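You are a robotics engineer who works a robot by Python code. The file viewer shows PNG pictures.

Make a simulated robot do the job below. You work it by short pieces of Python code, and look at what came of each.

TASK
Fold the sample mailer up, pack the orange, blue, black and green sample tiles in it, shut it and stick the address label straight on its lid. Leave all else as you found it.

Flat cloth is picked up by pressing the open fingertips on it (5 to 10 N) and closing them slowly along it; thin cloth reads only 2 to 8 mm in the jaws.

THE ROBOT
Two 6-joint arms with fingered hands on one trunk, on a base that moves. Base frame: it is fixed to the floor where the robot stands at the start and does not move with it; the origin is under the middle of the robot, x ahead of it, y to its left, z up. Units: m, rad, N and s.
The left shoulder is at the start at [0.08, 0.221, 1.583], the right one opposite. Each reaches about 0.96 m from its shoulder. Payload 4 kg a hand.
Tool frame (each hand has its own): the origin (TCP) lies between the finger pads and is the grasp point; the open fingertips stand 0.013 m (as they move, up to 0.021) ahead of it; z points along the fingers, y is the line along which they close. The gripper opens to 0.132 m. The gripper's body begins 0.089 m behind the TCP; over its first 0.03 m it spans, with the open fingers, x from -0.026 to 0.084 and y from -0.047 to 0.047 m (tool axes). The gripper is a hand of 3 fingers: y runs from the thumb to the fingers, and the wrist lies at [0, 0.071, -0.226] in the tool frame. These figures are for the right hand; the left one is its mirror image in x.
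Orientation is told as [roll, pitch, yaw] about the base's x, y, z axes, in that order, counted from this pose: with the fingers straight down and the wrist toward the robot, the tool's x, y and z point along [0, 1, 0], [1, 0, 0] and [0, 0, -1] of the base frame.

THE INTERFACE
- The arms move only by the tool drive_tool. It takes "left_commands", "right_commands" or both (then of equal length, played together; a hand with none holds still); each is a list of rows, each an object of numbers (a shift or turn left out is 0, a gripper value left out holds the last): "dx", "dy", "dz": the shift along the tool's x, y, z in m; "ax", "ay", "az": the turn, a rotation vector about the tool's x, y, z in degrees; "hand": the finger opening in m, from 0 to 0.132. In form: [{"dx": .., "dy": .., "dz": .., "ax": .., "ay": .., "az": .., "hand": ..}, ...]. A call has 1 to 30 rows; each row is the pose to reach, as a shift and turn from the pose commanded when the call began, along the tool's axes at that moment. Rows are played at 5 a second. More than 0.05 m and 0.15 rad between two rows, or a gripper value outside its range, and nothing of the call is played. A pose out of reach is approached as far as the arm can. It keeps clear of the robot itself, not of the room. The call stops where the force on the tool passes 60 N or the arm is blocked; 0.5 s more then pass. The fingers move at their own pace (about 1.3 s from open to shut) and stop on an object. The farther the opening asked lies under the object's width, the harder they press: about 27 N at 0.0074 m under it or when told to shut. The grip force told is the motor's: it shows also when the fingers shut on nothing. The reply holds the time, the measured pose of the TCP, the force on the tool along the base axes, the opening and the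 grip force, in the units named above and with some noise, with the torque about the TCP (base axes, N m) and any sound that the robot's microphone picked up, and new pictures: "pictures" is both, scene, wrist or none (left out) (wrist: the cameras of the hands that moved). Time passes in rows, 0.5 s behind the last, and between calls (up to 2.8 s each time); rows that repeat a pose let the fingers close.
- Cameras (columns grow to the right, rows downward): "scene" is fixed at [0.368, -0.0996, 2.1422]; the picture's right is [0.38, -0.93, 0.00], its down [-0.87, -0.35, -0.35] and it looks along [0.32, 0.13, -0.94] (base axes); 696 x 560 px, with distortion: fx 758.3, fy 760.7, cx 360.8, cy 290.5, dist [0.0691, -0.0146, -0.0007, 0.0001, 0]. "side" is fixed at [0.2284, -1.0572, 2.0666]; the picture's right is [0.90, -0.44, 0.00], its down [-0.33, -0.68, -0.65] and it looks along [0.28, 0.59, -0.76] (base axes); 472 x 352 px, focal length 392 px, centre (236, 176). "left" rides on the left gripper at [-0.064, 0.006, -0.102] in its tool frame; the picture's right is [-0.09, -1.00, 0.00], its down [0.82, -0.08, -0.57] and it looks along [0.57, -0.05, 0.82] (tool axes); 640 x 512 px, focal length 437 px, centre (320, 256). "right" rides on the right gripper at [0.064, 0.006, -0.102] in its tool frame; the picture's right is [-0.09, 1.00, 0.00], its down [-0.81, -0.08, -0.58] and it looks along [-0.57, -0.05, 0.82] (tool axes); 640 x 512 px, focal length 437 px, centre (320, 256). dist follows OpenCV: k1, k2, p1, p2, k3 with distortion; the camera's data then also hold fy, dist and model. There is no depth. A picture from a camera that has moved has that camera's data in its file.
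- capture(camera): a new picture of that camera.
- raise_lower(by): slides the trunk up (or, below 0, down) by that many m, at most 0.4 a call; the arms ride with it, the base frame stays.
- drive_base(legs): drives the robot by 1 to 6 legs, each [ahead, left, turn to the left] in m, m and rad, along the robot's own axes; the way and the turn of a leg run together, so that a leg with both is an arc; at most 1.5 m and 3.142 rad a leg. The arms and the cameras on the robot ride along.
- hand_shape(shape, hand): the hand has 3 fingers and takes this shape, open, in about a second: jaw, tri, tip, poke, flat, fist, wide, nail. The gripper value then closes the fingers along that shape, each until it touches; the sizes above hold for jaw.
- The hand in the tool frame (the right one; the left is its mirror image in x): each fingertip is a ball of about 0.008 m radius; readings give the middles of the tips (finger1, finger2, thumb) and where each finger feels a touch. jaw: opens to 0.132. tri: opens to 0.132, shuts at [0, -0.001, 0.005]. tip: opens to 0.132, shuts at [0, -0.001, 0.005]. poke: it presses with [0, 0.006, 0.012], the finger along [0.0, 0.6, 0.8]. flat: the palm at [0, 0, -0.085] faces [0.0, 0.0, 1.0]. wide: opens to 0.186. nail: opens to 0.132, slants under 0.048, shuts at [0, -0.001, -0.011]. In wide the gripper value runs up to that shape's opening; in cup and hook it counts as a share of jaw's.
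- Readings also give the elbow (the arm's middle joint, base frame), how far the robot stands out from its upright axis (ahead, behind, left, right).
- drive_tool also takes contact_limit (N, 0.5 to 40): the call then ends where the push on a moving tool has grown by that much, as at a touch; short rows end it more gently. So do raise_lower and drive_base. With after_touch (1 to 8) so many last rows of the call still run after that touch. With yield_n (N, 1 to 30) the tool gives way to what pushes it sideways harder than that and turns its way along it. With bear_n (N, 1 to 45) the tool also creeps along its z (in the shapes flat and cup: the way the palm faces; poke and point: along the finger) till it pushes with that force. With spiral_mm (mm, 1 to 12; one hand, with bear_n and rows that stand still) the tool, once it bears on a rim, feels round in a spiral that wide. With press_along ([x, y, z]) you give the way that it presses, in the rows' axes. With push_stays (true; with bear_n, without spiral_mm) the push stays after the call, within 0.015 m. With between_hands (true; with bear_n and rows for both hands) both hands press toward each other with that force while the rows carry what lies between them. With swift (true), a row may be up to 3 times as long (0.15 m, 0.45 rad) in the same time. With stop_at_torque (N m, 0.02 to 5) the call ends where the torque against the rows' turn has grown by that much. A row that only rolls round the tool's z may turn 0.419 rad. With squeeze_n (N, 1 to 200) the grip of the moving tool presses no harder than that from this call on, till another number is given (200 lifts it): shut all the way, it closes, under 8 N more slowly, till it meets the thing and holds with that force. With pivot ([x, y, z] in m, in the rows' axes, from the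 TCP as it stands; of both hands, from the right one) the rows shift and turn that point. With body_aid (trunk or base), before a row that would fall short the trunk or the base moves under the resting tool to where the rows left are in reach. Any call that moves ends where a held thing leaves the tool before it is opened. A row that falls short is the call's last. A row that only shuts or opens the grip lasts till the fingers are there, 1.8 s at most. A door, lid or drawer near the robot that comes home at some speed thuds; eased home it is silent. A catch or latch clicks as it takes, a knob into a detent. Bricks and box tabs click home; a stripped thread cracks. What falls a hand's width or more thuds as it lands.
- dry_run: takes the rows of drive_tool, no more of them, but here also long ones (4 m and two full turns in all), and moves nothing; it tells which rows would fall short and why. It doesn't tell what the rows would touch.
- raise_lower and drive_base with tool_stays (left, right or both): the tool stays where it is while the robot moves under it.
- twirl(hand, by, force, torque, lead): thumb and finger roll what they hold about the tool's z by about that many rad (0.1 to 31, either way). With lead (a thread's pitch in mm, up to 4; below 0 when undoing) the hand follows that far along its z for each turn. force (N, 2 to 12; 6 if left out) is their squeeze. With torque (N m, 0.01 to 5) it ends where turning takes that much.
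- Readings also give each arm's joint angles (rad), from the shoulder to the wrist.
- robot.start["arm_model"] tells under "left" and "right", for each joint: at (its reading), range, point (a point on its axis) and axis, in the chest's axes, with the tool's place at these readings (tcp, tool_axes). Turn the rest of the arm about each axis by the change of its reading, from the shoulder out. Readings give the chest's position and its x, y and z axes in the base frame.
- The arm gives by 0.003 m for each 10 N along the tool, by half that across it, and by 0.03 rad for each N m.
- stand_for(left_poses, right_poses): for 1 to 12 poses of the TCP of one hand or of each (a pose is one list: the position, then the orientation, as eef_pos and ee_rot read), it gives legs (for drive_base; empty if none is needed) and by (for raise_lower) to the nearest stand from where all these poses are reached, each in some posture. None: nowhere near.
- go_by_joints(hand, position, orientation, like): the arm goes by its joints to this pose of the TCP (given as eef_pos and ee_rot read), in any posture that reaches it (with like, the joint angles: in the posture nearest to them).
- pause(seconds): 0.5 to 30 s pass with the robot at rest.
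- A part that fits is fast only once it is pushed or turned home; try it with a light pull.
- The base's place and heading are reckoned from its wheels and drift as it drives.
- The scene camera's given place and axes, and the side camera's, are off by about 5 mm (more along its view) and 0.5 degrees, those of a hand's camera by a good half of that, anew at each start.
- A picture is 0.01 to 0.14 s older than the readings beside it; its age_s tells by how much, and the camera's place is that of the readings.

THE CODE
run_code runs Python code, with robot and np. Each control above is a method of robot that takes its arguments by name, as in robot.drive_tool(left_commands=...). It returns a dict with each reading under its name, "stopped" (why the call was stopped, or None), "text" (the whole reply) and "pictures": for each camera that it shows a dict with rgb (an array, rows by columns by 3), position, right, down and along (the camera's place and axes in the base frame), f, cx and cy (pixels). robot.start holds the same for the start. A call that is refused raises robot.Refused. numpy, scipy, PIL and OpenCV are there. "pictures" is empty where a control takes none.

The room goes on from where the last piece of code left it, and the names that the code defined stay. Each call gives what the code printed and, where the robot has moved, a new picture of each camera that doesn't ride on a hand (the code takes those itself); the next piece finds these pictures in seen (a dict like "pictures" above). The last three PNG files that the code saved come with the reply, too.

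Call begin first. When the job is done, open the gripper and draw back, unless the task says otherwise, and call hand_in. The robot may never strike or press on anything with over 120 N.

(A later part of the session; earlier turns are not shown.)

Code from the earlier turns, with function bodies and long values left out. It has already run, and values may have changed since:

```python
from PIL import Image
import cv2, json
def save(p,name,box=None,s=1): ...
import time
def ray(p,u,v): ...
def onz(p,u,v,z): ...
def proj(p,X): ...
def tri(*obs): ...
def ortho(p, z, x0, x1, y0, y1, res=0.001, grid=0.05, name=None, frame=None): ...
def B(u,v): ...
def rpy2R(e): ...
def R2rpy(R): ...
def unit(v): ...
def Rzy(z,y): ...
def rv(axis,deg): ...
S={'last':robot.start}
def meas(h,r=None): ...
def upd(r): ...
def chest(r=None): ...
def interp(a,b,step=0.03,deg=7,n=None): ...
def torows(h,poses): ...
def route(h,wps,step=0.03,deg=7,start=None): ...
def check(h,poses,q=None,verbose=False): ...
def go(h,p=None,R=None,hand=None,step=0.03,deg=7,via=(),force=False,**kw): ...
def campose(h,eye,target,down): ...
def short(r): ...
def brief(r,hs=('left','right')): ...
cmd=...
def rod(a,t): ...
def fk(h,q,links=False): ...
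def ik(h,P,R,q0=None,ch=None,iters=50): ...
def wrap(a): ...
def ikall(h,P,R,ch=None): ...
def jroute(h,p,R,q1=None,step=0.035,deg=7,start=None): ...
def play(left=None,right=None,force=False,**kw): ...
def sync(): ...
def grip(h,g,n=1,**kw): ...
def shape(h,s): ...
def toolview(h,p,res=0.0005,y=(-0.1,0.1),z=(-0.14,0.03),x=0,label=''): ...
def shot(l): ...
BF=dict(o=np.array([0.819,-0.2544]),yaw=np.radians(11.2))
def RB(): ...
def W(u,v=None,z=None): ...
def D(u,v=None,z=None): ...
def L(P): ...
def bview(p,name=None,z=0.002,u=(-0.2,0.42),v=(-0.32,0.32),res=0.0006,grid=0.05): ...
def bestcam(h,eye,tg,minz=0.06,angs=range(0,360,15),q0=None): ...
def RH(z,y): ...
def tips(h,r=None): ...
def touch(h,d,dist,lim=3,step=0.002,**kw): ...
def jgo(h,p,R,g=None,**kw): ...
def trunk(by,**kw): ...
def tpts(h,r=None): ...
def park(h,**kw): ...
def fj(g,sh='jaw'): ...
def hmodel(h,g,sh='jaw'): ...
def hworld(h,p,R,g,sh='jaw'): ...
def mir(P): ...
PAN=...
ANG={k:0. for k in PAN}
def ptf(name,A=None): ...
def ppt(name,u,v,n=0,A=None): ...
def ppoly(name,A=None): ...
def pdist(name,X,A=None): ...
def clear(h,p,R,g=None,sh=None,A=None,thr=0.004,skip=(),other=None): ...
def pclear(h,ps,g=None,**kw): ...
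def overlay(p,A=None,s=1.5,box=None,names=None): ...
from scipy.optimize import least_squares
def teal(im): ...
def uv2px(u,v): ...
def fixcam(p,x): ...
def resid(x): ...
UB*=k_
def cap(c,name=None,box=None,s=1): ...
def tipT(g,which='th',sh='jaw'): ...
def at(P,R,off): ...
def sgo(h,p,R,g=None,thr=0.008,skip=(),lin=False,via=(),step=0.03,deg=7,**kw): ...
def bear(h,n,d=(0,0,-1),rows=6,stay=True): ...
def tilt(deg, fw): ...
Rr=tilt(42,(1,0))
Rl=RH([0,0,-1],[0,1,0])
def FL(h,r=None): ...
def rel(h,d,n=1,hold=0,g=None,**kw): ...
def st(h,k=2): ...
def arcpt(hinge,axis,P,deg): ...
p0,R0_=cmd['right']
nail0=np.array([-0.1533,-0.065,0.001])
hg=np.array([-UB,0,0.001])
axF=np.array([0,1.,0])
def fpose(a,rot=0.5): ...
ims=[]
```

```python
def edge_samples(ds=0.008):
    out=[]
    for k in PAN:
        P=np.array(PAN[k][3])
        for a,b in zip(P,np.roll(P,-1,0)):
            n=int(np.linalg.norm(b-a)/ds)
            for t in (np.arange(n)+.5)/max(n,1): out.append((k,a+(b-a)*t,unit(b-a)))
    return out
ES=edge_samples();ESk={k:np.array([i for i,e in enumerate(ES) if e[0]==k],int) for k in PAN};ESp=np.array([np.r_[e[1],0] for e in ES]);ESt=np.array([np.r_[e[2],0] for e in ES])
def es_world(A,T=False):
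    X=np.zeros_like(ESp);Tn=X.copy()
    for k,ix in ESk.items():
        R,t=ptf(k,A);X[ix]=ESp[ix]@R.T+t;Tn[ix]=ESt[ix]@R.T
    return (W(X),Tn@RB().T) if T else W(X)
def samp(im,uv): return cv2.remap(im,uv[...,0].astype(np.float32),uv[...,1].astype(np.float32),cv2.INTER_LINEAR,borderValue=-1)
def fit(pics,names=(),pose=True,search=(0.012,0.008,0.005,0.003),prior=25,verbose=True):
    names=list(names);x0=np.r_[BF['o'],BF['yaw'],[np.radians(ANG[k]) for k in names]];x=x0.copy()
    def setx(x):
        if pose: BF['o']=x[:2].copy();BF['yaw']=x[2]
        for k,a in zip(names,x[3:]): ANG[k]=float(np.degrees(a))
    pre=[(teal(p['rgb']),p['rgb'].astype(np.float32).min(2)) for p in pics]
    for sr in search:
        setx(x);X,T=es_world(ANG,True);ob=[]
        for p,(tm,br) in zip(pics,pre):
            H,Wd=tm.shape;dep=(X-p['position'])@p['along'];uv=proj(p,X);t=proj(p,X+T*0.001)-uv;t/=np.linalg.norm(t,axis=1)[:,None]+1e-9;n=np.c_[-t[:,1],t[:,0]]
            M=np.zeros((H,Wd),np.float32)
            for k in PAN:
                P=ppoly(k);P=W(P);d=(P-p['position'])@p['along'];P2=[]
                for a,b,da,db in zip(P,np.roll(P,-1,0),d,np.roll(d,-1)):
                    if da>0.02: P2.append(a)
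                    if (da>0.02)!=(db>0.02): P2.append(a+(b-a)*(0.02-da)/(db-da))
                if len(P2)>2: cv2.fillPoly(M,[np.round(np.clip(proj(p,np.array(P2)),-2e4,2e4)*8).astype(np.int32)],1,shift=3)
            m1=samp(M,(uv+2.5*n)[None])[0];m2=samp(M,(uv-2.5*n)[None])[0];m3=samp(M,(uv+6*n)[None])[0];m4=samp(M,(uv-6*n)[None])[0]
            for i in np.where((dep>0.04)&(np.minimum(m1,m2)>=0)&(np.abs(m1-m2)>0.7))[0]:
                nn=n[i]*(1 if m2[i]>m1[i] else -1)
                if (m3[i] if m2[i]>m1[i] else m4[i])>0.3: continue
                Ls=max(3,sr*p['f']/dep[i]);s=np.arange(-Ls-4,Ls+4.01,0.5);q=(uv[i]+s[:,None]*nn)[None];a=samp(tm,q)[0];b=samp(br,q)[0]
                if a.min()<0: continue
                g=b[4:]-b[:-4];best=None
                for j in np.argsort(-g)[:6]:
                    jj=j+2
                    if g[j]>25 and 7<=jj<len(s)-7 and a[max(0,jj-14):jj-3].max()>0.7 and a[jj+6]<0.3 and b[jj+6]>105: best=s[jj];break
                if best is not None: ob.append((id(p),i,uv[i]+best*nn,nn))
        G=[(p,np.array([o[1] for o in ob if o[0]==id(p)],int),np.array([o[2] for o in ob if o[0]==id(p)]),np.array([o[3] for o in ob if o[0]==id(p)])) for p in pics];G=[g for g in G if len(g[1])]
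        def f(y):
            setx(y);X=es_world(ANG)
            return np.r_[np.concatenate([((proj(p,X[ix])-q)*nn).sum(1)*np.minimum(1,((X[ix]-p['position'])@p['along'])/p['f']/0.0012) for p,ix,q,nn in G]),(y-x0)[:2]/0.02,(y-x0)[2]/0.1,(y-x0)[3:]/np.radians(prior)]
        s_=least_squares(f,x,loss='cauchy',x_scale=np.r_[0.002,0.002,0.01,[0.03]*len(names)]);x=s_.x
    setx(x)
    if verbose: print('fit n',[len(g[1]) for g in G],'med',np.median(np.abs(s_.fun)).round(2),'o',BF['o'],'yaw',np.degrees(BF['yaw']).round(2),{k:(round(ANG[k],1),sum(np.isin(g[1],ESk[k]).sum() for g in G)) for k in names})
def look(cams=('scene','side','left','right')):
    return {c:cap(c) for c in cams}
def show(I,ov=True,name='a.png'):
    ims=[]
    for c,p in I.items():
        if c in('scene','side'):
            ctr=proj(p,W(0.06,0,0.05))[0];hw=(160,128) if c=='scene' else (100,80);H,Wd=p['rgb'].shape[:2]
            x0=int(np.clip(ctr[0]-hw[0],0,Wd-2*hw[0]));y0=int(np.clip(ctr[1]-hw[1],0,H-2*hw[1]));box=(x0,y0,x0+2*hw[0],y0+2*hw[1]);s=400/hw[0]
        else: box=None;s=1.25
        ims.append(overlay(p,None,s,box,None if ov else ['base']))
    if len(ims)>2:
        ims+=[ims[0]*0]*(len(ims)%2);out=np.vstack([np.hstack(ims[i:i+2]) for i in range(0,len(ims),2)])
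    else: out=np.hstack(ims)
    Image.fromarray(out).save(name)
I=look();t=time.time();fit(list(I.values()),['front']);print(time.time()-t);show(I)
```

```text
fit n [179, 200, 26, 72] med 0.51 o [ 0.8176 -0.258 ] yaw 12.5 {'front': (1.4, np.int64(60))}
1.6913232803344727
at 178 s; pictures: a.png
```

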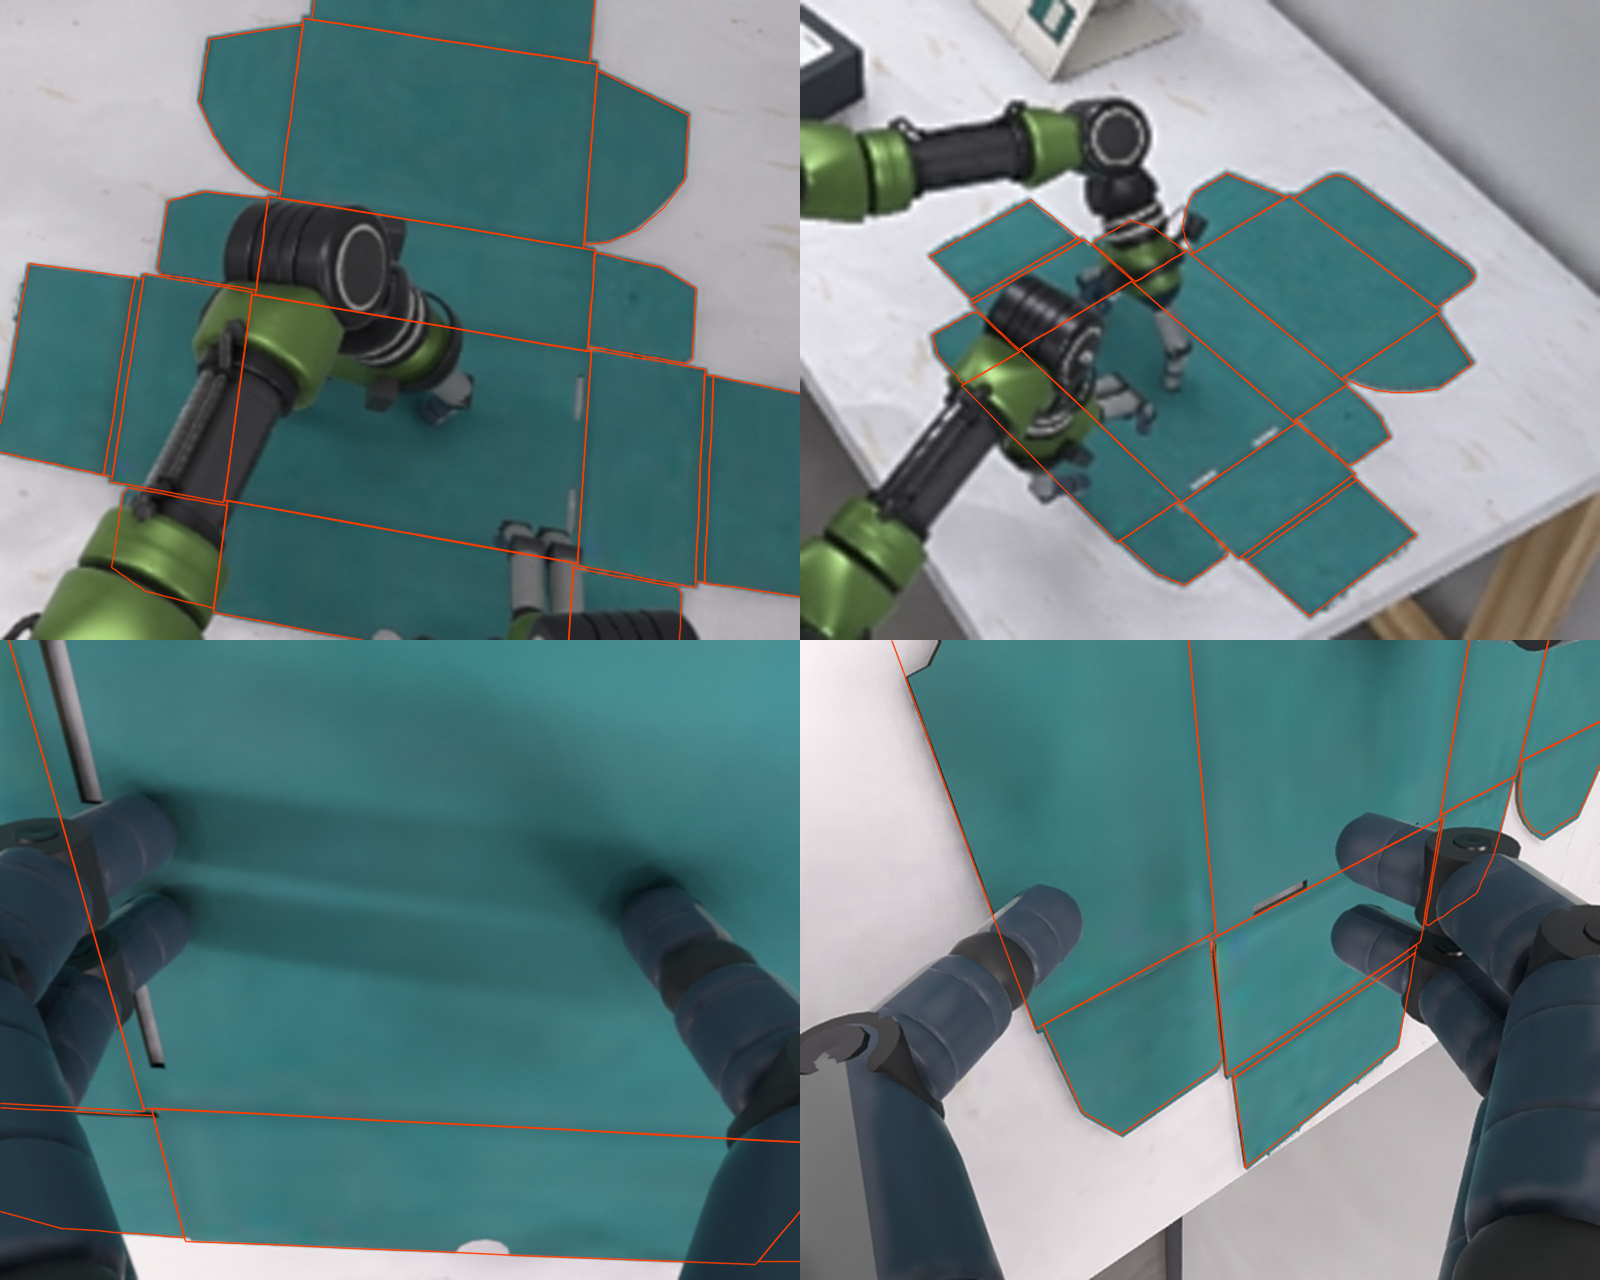

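```python
ANG['front']=0
rel('left',[0,0,0.02],2)
Rl=RH([0,0,-1],[0,1,0])
go('left',W(0.035,0.01,0.028),Rl,hand=0.132,quiet=True);grip('left',0.132,2,quiet=True)
r=touch('left',[0,0,-1],0.025,lim=3,quiet=True)
r=bear('left',25,rows=8)
Rr=tilt(48,(1,0))
sgo('right',at((-0.166,-0.025,0.022),Rr,tipT(0.06)),Rr,0.06,lin=True,via=[(at((-0.166,-0.04,0.035),Rr,tipT(0.06)),Rr)],thr=0.003)
r=touch('right',[0,0,-1],0.02,lim=2,quiet=True);st('right')
rel('right',[0.003,0,0],1,3);st('right')
for i in range(8):
    rel('right',[0.002,0,0],1,3);st('right')
    if FL('right')[0]<-9: break
print(FL('left'))
```

```text
Traceback (most recent call last):
  File "code30", line 6, in <module>
    r=touch('left',[0,0,-1],0.025,lim=3,quiet=True)
  File "code18", line 8, in touch
    return play(**{h:[(p+d*dist*(i+1)/n,R) for i in range(n)]},contact_limit=lim,**kw)
  File "code11", line 61, in play
    if c[0] or c[1][0]<0.005: raise Exception('%s unreachable %s'%(h,c))
                              ^^^^^^^^^^^^^^^^^^^^^^^^^^^^^^^^^^^^^^^^^^
Exception: left unreachable (3, (0.09, 12, array([-0.29,  0.97,  0.  ,  0.12,  0.8 , -0.99,  1.49])), array([-0.29,  0.97,  0.  ,  0.12,  0.8 , -0.99,  1.49]))
at 181 s; pictures: scene, side
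```

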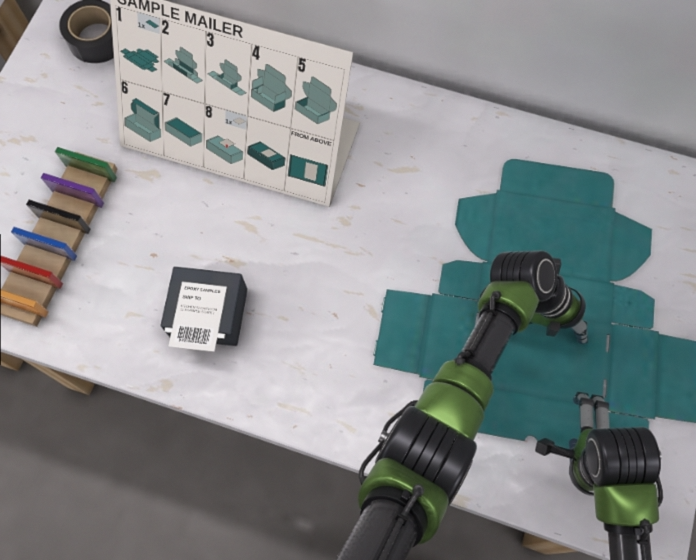

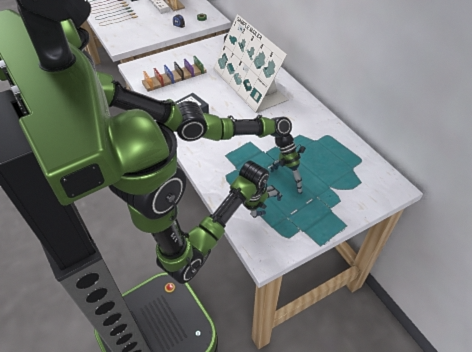

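```python
_brief=brief
def brief(r,hs=('left','right')):
    for h in hs: print(' ',h,'L',L(r[h+'_eef_pos']).round(4),'F',FL(h,r),'gap',r[h+'_finger_gap'],'g',r[h+'_grip_force'],'q',np.round(np.array(r[h+'_joint angles'])[[0,1,3,4,5,6]],2))
    for l in r['text'].split('\n'):
        k=l.split(':')[0]
        if k.startswith(('left_','right_')) and k.split('_',1)[1] in('eef_pos','ee_rot','force','mean force','torque','finger_gap','grip_force','shape','fingertips','joint angles','elbow','touch','still pressing with'): continue
        if k in('time_s','trunk travel left (down, up)','robot x, y, heading','stands out','chest position','chest axes') or 'joints allow' in k: continue
        print('   |',l[:90] if 'changed by as much' in l else l)
def noise(r):
    for l in r['text'].split('\n'):
        if any(w in l.lower() for w in('sound','click','thud','crack','hear','microph')): print('   SOUND',l)
def upd(r):
    if 'left_eef_pos' in r: S['last']=r
    noise(r);return r
go('left',W(0.015,0.015,0.028),Rl,quiet=True)
r=touch('left',[0,0,-1],0.022,lim=3,quiet=True)
r=bear('left',25,rows=8)
Rr=tilt(48,(1,0))
sgo('right',at((-0.166,-0.025,0.022),Rr,tipT(0.06)),Rr,0.06,lin=True,via=[(at((-0.166,-0.04,0.035),Rr,tipT(0.06)),Rr)],thr=0.003)
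r=touch('right',[0,0,-1],0.02,lim=2,quiet=True);st('right')
rel('right',[0.003,0,0],1,3);st('right')
for i in range(8):
    rel('right',[0.002,0,0],1,3);st('right')
    if FL('right')[0]<-9: break
print(FL('left'))
```

```text
left L [0.013  0.0134 0.0164] F [-0.1 -0.5  2.6] gap 0.1314 g 0.0 q [-0.29  0.68  0.73  0.7  -1.22  1.74]
   | stopped in row 7 (left hand): the force on the tool changed by as much as was asked; the c
  left L [0.0154 0.0132 0.0134] F [-4.4  1.2 19.6] gap 0.1319 g 0.1 q [-0.3   0.71  0.66  0.71 -1.19  1.72]
  right L [-0.1423 -0.0257  0.0536] F [-0.4 -0.4  1. ] gap 0.0598 g 0.1 q [-0.43 -0.12  1.89 -0.05 -1.63  0.37]
  right L [-0.1431 -0.0264  0.0416] F [-0.  -0.1  1.2] gap 0.0599 g 0.0 q [-0.43 -0.12  1.86 -0.05 -1.6   0.37]
   | stopped in row 9 (right hand): the force on the tool changed by as much as was asked; the 
  tip [-0.1659 -0.0264  0.0103] F [-0.  -0.1  1.2] touch [None, None, [-0.161, -0.027, 0.0001]] stopped in row 9 (right hand): the force on the tool changed by as much as was asked; the commanded pose now lies on the row's line, as far along as the tool got []
  tip [-0.1632 -0.0271  0.0108] F [-0.9  0.3  2.6] touch [None, None, [-0.1586, -0.0276, 0.0001]]  []
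  tip [-0.1622 -0.0261  0.0089] F [-0.7 -0.4  2.3] touch [None, None, [-0.1571, -0.027, -0.0001]]  []
  tip [-0.1598 -0.026   0.01  ] F [-2.4  0.2  3.3] touch [None, None, [-0.1538, -0.0274, 0.0011]]  []
  tip [-0.1595 -0.0269  0.0091] F [-4.7  0.3  4. ] touch [None, None, [-0.1543, -0.0267, 0.0035]]  []
  tip [-0.1588 -0.0261  0.0108] F [-8.7 -0.2  5.3] touch [None, None, [-0.1543, -0.0271, 0.0022]]  []
  tip [-0.1579 -0.0267  0.011 ] F [-10.1  -0.6   6.3] touch [None, None, [-0.1521, -0.0264, 0.0023]]  []
[-1.1  1.2 23.7]
at 198 s; pictures: scene, side
```

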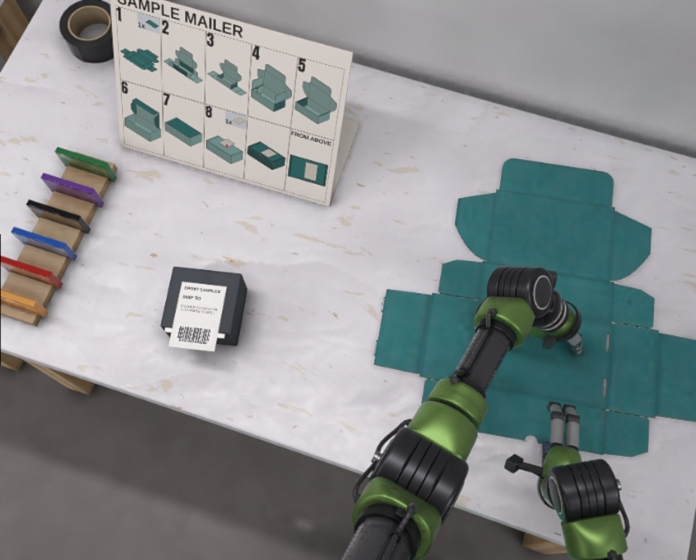

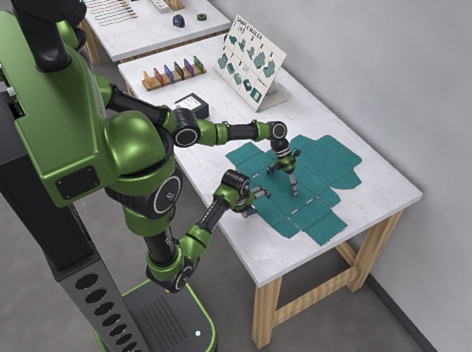

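```python
def hooklift(h,hg,out,e0,angs,N=8,rot=0.0,state=None,verbose=True):
    # hg: point on the crease, out: flat outward direction, e0: edge point
    out=np.array(out,float);ax=np.cross(out,[0,0,1]);hg=np.array(hg,float);rad=np.linalg.norm(np.array(e0)-hg)
    s=state or dict(p0=cmd[h][0].copy(),R0=cmd[h][1].copy(),dr=0.,a=0.)
    def pose(a,dr):
        Q=rv(D(ax),a*rot);e=hg+rv(ax,a)@out*(rad+dr);return (W(e)+Q@(s['p0']-W(e0)),Q@s['R0'])
    for a in angs:
        n=max(1,int(np.ceil(abs(a-s['a'])/2.5)))
        r=play(**{h:[pose(t,s['dr']) for t in np.linspace(s['a'],a,n+1)[1:]]+[pose(a,s['dr'])]*2},quiet=True);s['a']=a
        F=FL(h);er=rv(ax,a)@out;et=np.cross(ax,er);fr=F@er;ft=-F@et
        tp=tpts(h)
        if verbose: print('a',a,'Fr %.1f Ft %.1f dr %.4f'%(fr,ft,s['dr']),[t.tolist() for t in tp if t is not None])
        s['lost']=fr<1.0
        if s['lost'] or r['bad']: break
        s['dr']+=np.clip((fr-N)*0.0003,-0.001,0.001)
    return s
hs=hooklift('right',[-UB,-0.026,0.001],[-1,0,0],[-0.1533,-0.026,0.001],[1.5,3,5,7,10,13,16,20],N=9)
I=look();ANG['front']=hs['a']*(not hs['lost']);fit(list(I.values()),['front']);show(I)
```

```text
a 1.5 Fr 8.5 Ft -3.0 dr 0.0000 [[-0.1527, -0.0266, 0.0023]]
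a 3 Fr 7.4 Ft -0.2 dr -0.0002 [[-0.1526, -0.0253, 0.0011]]
a 5 Fr 7.6 Ft 1.4 dr -0.0006 [[-0.1521, -0.026, 0.0031]]
a 7 Fr 8.5 Ft 1.1 dr -0.0010 [[-0.1513, -0.0238, 0.0077]]
a 10 Fr 9.8 Ft 2.4 dr -0.0012 [[-0.1506, -0.0249, 0.0102]]
a 13 Fr 9.6 Ft 3.0 dr -0.0009 [[-0.1507, -0.0261, 0.0131]]
a 16 Fr 8.5 Ft 3.8 dr -0.0008 [[-0.1501, -0.0247, 0.019]]
a 20 Fr 8.5 Ft 3.9 dr -0.0009 [[-0.1467, -0.0232, 0.0238]]
fit n [191, 185, 53] med 0.52 o [ 0.8215 -0.2571] yaw 13.12 {'front': (12.0, np.int64(24))}
at 206 s; pictures: scene, side, a.png
```

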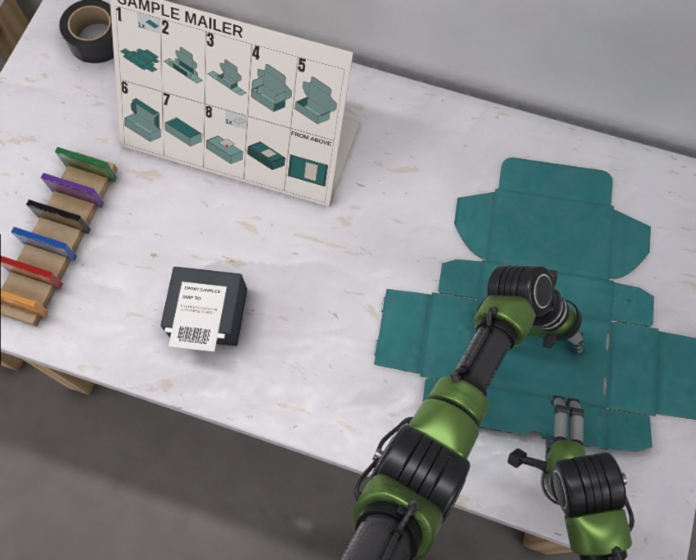

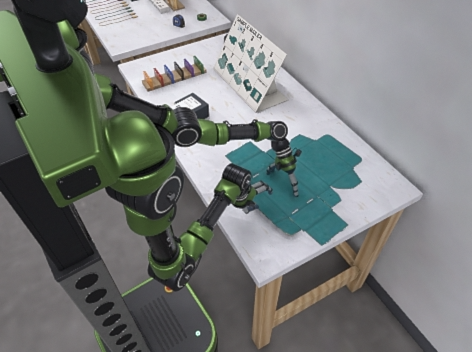

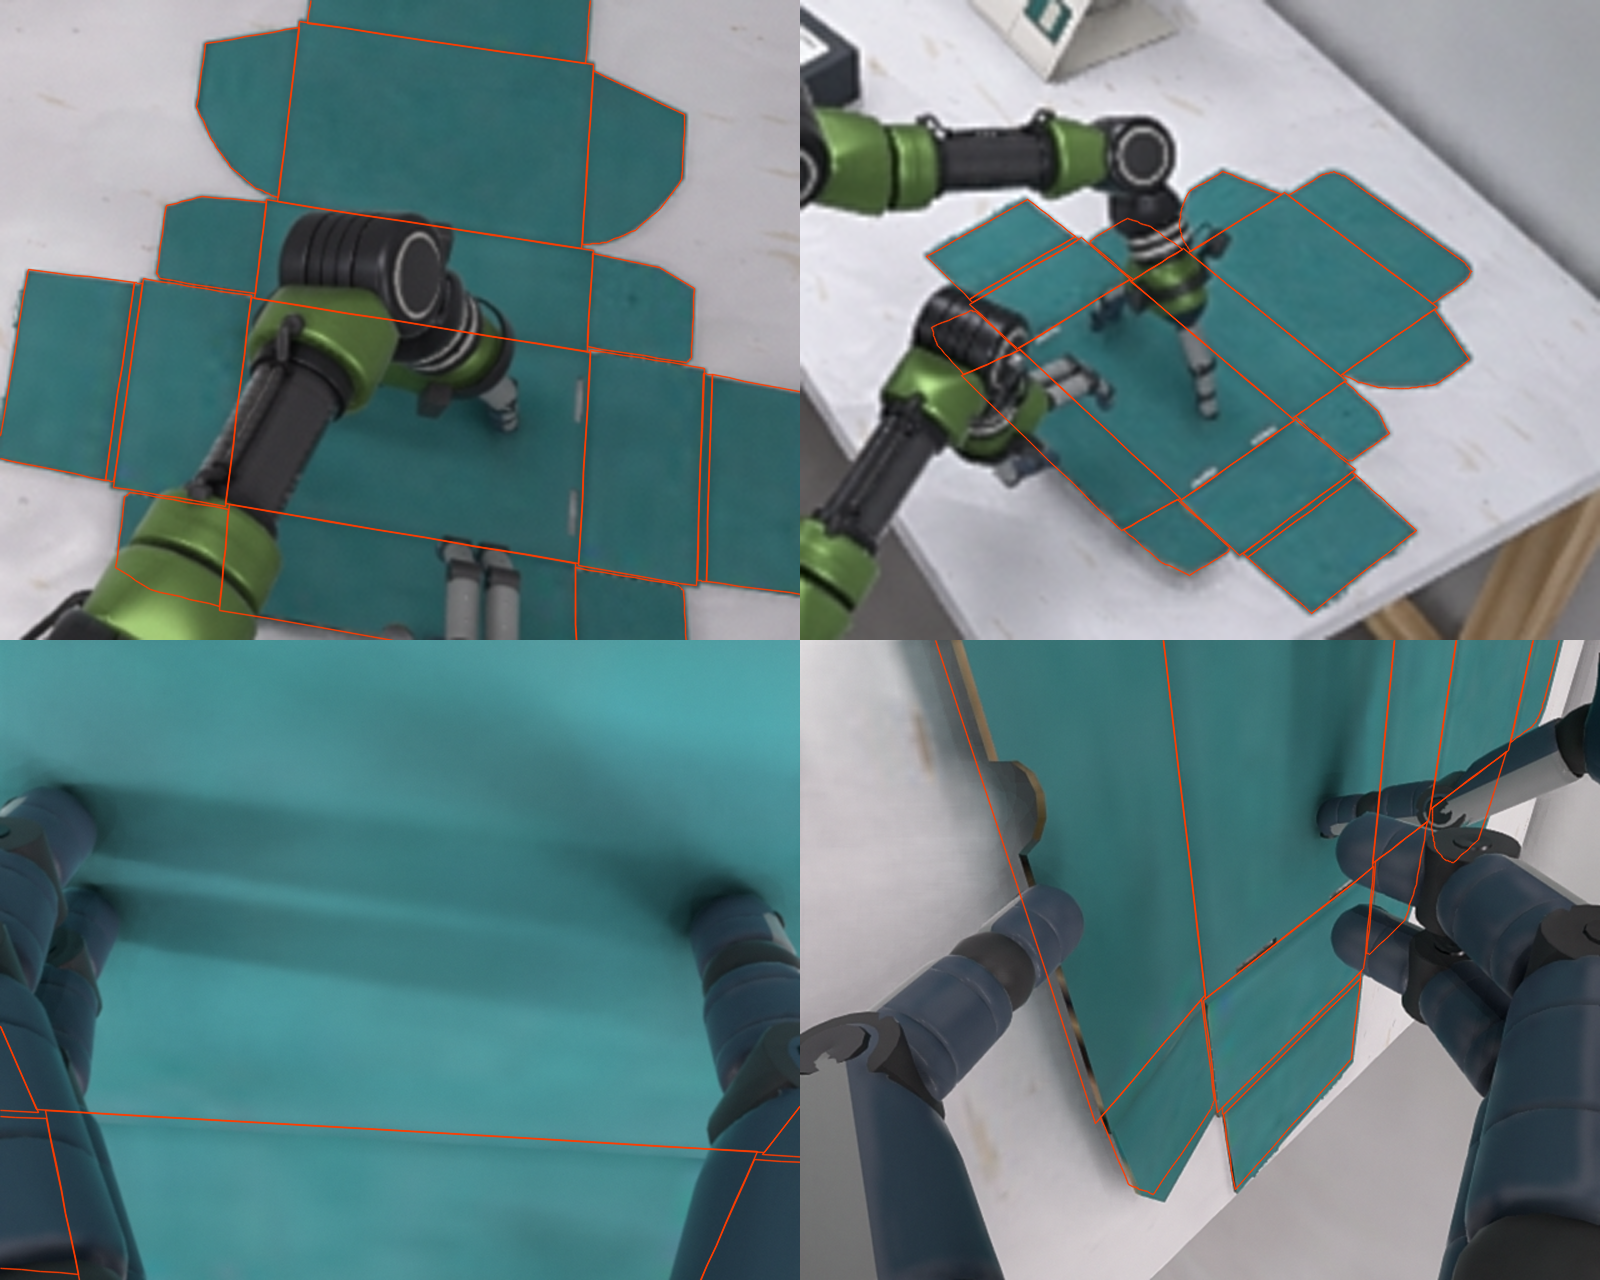

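```python
cmdsave=cmd['right']
hs['p0']=cmd['right'][0].copy();hs['R0']=cmd['right'][1].copy()
# re-anchor the arc on the present pose
a_now=17.;e_now=np.array([-UB,-0.026,0.001])+rv([0,1,0],a_now)@np.array([-0.0776,0,0]);e0=np.array([-0.1533,-0.026,0.001])
hs['p0']=hs['p0']-(W(e_now)-W(e0));hs['dr']=0;hs['a']=a_now
hs=hooklift('right',[-UB,-0.026,0.001],[-1,0,0],e0,[20,24,28,32,36,40,45,50],N=8,state=hs)
I=look();ANG['front']=hs['a']*(not hs['lost'])-3;fit(list(I.values()),['front','efR','efL']);show(I);brief(S['last'])
```

```text
a 20 Fr 10.3 Ft 3.5 dr 0.0000 [[-0.149, -0.0235, 0.0267]]
a 24 Fr 0.5 Ft 0.2 dr 0.0007 []
fit n [192, 185, 2, 72] med 0.5 o [ 0.8211 -0.2571] yaw 13.04 {'front': (-0.1, np.int64(41)), 'efR': (2.4, np.int64(39)), 'efL': (-2.5, np.int64(4))}
  left L [0.0145 0.0129 0.0133] F [-1.3 -0.1 26.1] gap 0.1315 g 0.1 q [-0.3   0.72  0.64  0.7  -1.18  1.72]
  right L [-0.1253 -0.0261  0.076 ] F [-0.5  0.1  0. ] gap 0.0594 g 0.0 q [-0.41 -0.06  1.9  -0.05 -1.7   0.34]
at 209 s; pictures: scene, side, a.png
```

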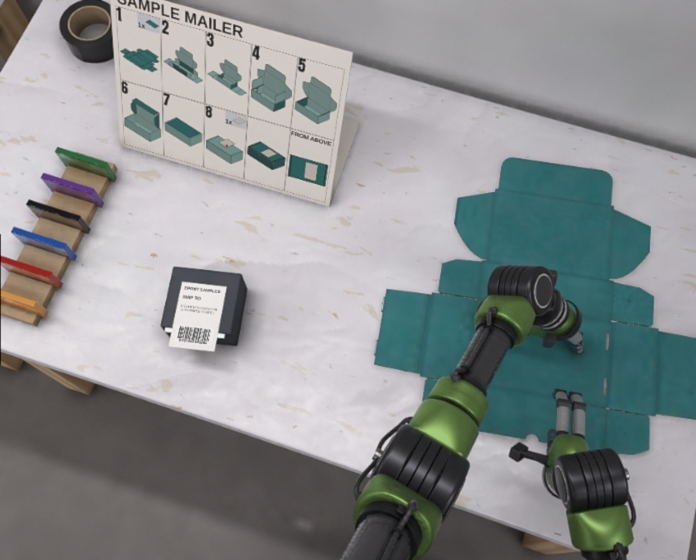

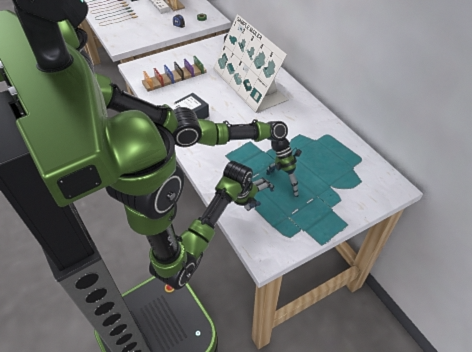

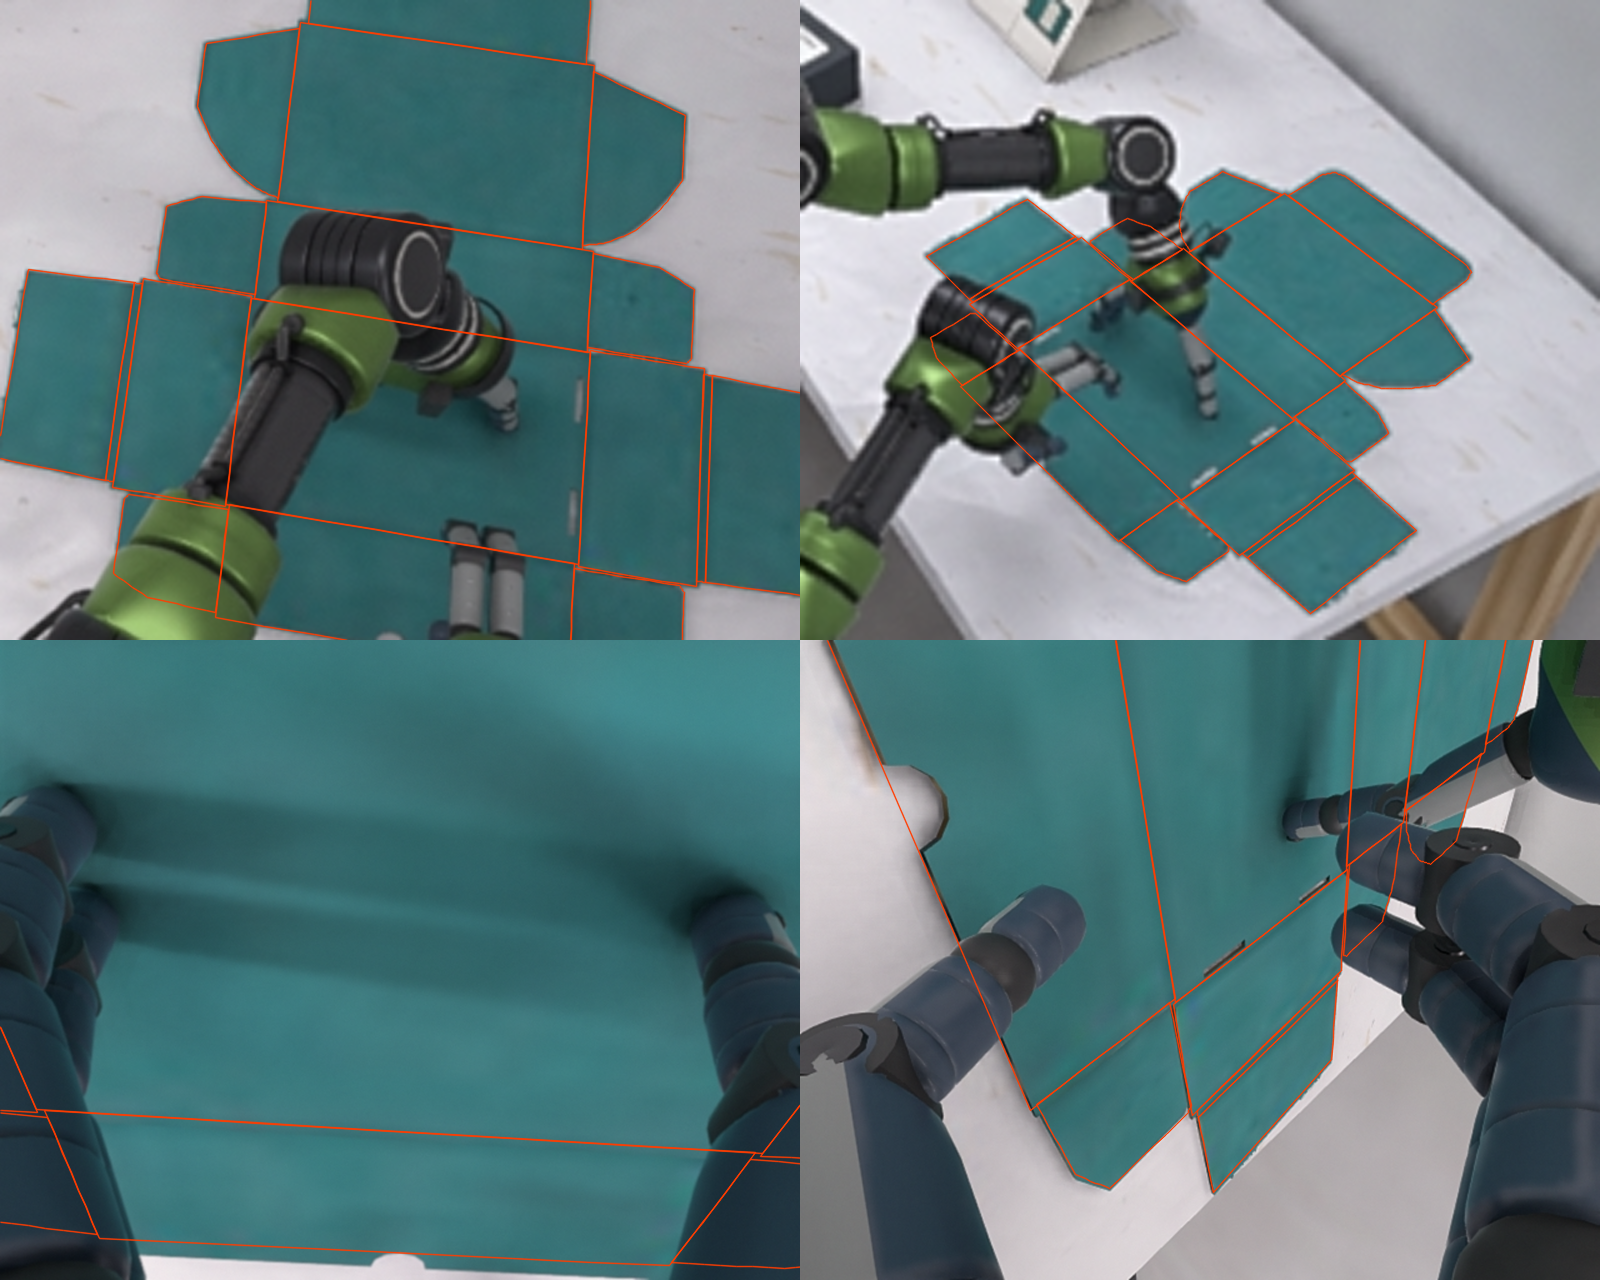

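```python
for k in ANG: ANG[k]=0
r=bear('left',38,rows=8)
def hook(h,edge,out,N=15,tl=48,g=0.06):
    out=np.array(out,float);R=tilt(tl,-out[:2]);e=np.array(edge,float)
    sgo(h,at(e+out*0.013+[0,0,0.02],R,tipT(g)),R,g,lin=True,via=[(at(e+out*0.016+[0,0,0.035],R,tipT(g)),R)],thr=0.003,quiet=True)
    touch(h,[0,0,-1],0.02,lim=2,quiet=True)
    rel(h,-out*0.005,2,2)
    for i in range(12):
        rel(h,-out*0.002,1,2);F=FL(h)
        if F@out>N: break
    st(h)
hook('right',[-0.1533,-0.026,0],[-1,0,0],N=15)
I=look(('scene','side','right'));fit(list(I.values()))
hs=hooklift('right',[-UB,-0.026,0.001],[-1,0,0],[-0.1533,-0.026,0.001],[8,18,28,38,48,58],N=16,rot=0.25)
I=look();ANG['front']=(hs['a']-5)*(not hs['lost']);fit(list(I.values()),['front','efR','efL']);show(I);brief(S['last'])
```

```text
left L [0.0146 0.0126 0.0132] F [-3.1  1.1 36.1] gap 0.1318 g 0.1 q [-0.3   0.74  0.61  0.71 -1.17  1.71]
  right L [-0.1414 -0.0256  0.0405] F [0.7 0.  2.4] gap 0.0586 g 0.1 q [-0.42 -0.11  1.84 -0.05 -1.6   0.34]
   | stopped in row 8 (right hand): the force on the tool changed by as much as was asked; the 
  tip [-0.1586 -0.0269  0.0091] F [-15.4   0.4   6.8] touch [None, None, [-0.1539, -0.0272, 0.0013]]  []
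fit n [199, 188, 77] med 0.52 o [ 0.8218 -0.2573] yaw 13.29 {}
a 8 Fr 13.9 Ft 1.8 dr 0.0000 [[-0.1532, -0.0244, 0.0081]]
a 18 Fr 17.4 Ft 3.9 dr -0.0006 [[-0.1515, -0.0243, 0.0209]]
a 28 Fr 19.8 Ft 3.9 dr -0.0002 [[-0.1454, -0.0243, 0.0354]]
a 38 Fr 17.8 Ft 5.2 dr 0.0008 [[-0.1359, -0.0237, 0.0497]]
a 48 Fr 17.9 Ft 2.9 dr 0.0013 [[-0.1263, -0.025, 0.061]]
Traceback (most recent call last):
  File "code34", line 15, in <module>
    hs=hooklift('right',[-UB,-0.026,0.001],[-1,0,0],[-0.1533,-0.026,0.001],[8,18,28,38,48,58],N=16,rot=0.25)
  File "code32", line 10, in hooklift
    r=play(**{h:[pose(t,s['dr']) for t in np.linspace(s['a'],a,n+1)[1:]]+[pose(a,s['dr'])]*2},quiet=True);s['a']=a
  File "code11", line 61, in play
    if c[0] or c[1][0]<0.005: raise Exception('%s unreachable %s'%(h,c))
                              ^^^^^^^^^^^^^^^^^^^^^^^^^^^^^^^^^^^^^^^^^^
Exception: right unreachable (0, (-0.01, 5, array([-0.32,  0.22,  0.  ,  1.69,  0.03, -2.02,  0.26])), array([-0.32,  0.22,  0.  ,  1.69,  0.03, -2.02,  0.26]))
at 231 s; pictures: scene, side
```

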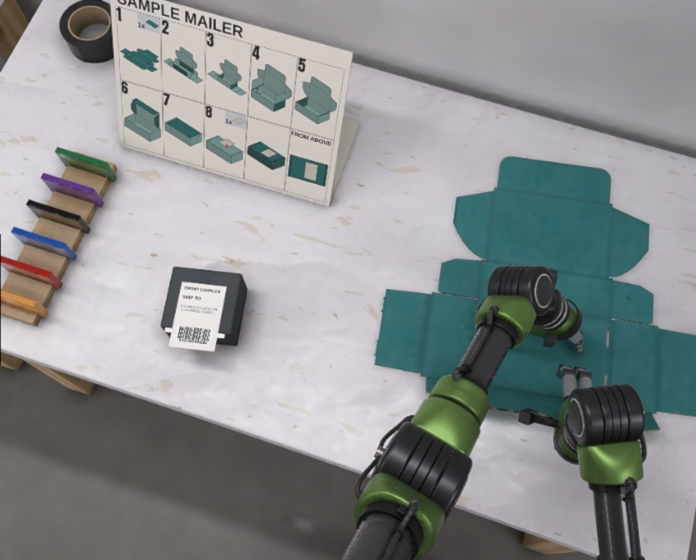

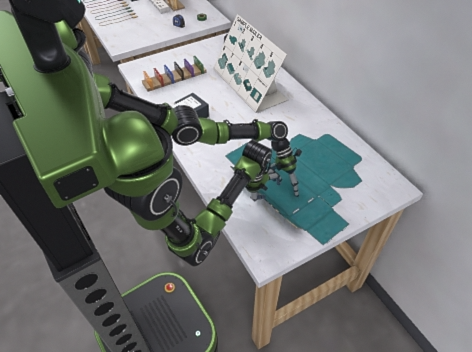

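```python
def reanchor(h,hg,out,e0,a):
    out=np.array(out,float);ax=np.cross(out,[0,0,1]);rad=np.linalg.norm(np.array(e0)-hg);e=np.array(hg)+rv(ax,a)@out*rad
    return dict(p0=cmd[h][0]-(W(e)-W(e0)),R0=cmd[h][1].copy(),dr=0.,a=a)
hgF=[-UB,-0.026,0.001];eF=[-0.1533,-0.026,0.001]
hs=reanchor('right',hgF,[-1,0,0],eF,48)
hs=hooklift('right',hgF,[-1,0,0],eF,[55,62],N=13,state=hs)
hs=hooklift('right',hgF,[-1,0,0],eF,[55,48,42,36],N=6,state=hs)
rel('right',[-0.02,0,0.012],4,2)
I=look();ANG['front']=30;fit(list(I.values()),['front','efR','efL']);show(I);brief(S['last'])
```

```text
a 55 Fr 16.9 Ft 3.1 dr 0.0000 [[-0.1169, -0.0234, 0.0675]]
a 62 Fr 14.8 Ft 2.9 dr 0.0010 [[-0.1082, -0.0239, 0.0719]]
a 55 Fr 14.1 Ft 1.6 dr 0.0015 [[-0.1187, -0.0241, 0.0654]]
a 48 Fr 11.4 Ft 0.5 dr 0.0025 [[-0.1265, -0.0242, 0.0593]]
a 42 Fr 9.9 Ft 0.0 dr 0.0035 [[-0.1327, -0.023, 0.0531]]
a 36 Fr 7.8 Ft -0.3 dr 0.0045 [[-0.1376, -0.0235, 0.047]]
fit n [178, 178, 63] med 0.5 o [ 0.8238 -0.2563] yaw 13.55 {'front': (35.0, np.int64(20)), 'efR': (0.8, np.int64(36)), 'efL': (-3.8, np.int64(5))}
  left L [0.0132 0.0111 0.0147] F [-0.   0.8 39. ] gap 0.1312 g 0.2 q [-0.3   0.74  0.61  0.7  -1.16  1.71]
  right L [-0.1307 -0.0262  0.094 ] F [-0.2  0.1 -0.1] gap 0.0595 g 0.1 q [-0.37  0.06  1.87  0.02 -2.    0.3 ]
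at 242 s; pictures: scene, side, a.png
```

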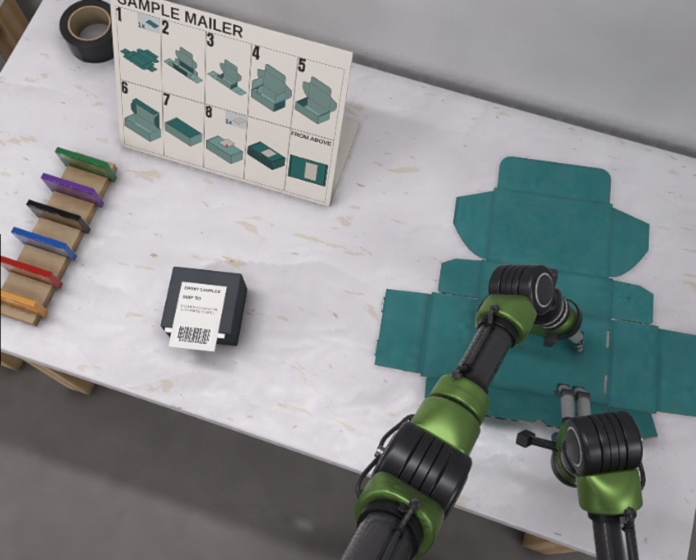

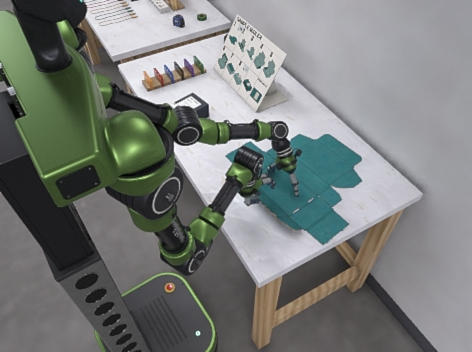

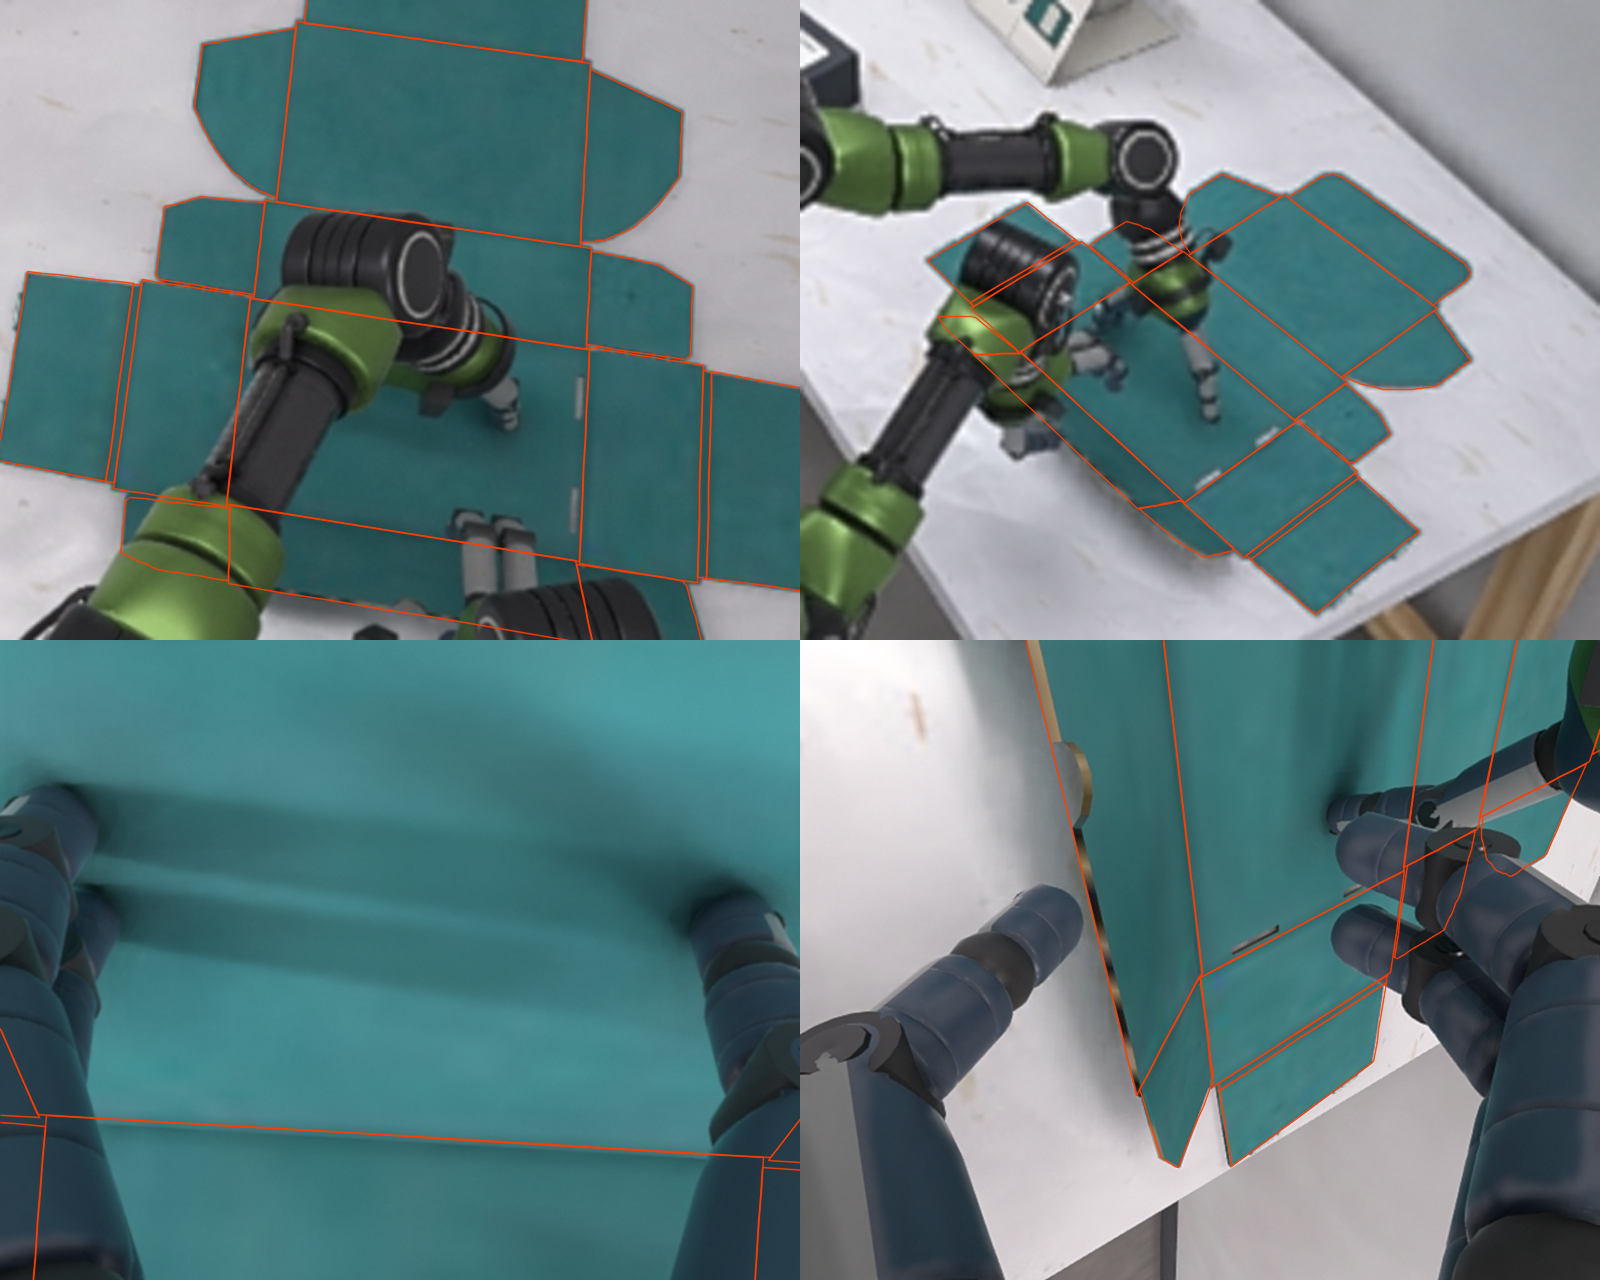

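```python
ANG['efR']=ANG['efL']=0
def withang(**kw):
    A=dict(ANG);A.update(kw);return A
def fr_pose(a,v=-0.085,r=0.062,g=0.06,tl=None):
    tl=tl if tl is not None else np.interp(a,[30,70,120],[55,50,46])
    R=tilt(tl,(1,0));P=ppt('front',-UB-r,v,-0.009,withang(front=a));return at(P,R,tipT(g)),R
for a in(25,35,50,70,90,105,118):
    p,R=fr_pose(a);print(a,clear('right',p,R,0.06,A=withang(front=max(a,35)),thr=0.006),[round(s[1],2) for s in ikall('right',p,R)][:1])
p,R=fr_pose(28)
r=bear('left',22,rows=5)
sgo('right',p,R,0.06,lin=True,via=[(at((-0.175,-0.085,0.05),R,tipT(0.06)),R),(at((-0.165,-0.085,0.022),R,tipT(0.06)),R)],thr=0.002,step=0.015)
for a0,a1 in((28,45),(45,70),(70,90),(90,105),(105,116)):
    play(right=[fr_pose(a) for a in np.arange(a0+2.5,a1+.1,2.5)]+[fr_pose(a1)]*3,quiet=True);print(a1,end='');st('right')
I=look();ANG['front']=116;fit(list(I.values()),['front']);show(I)
```

```text
25 {} [0.54]
35 {'front': ('thtip', 0)} [0.5]
50 {'front': ('thtip', 0)} [0.41]
70 {'front': ('thtip', 0)} [0.33]
90 {'front': ('thtip', 0)} [0.28]
105 {'front': ('thtip', 0)} [0.27]
118 {'front': ('thtip', 0)} [0.27]
  left L [0.0122 0.0119 0.0147] F [ 2.8  0.2 24.9] gap 0.131 g 0.0 q [-0.3   0.72  0.65  0.7  -1.19  1.72]
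  right L [-0.1167 -0.0846  0.0559] F [ 0.2 -0.1  0.6] gap 0.0598 g 0.0 q [-0.24 -0.14  1.88 -0.04 -1.49  0.17]
45  tip [-0.1291 -0.0866  0.0359] F [-0.6  0.2 -1.1] touch [None, None, [-0.1231, -0.0863, 0.0417]]  []
70  tip [-0.1087 -0.0843  0.0555] F [-3.1  0.7 -2.9] touch [None, None, [-0.1005, -0.0848, 0.059]]  []
90  tip [-0.0885 -0.0842  0.0624] F [-3.7  0.1 -2.4] touch [None, None, [-0.0808, -0.0845, 0.0626]]  []
105  tip [-0.0705 -0.0864  0.064 ] F [-3.8  0.1 -0.8] touch [None, None, [-0.0631, -0.0867, 0.0639]]  []
116  tip [-0.0599 -0.084   0.0604] F [-4.7 -1.1 -0.3] touch [None, None, [-0.0545, -0.0822, 0.0514]]  []
fit n [158, 158, 77] med 0.51 o [ 0.8248 -0.2575] yaw 13.79 {'front': (116.0, np.int64(0))}
at 258 s; pictures: scene, side, a.png
```

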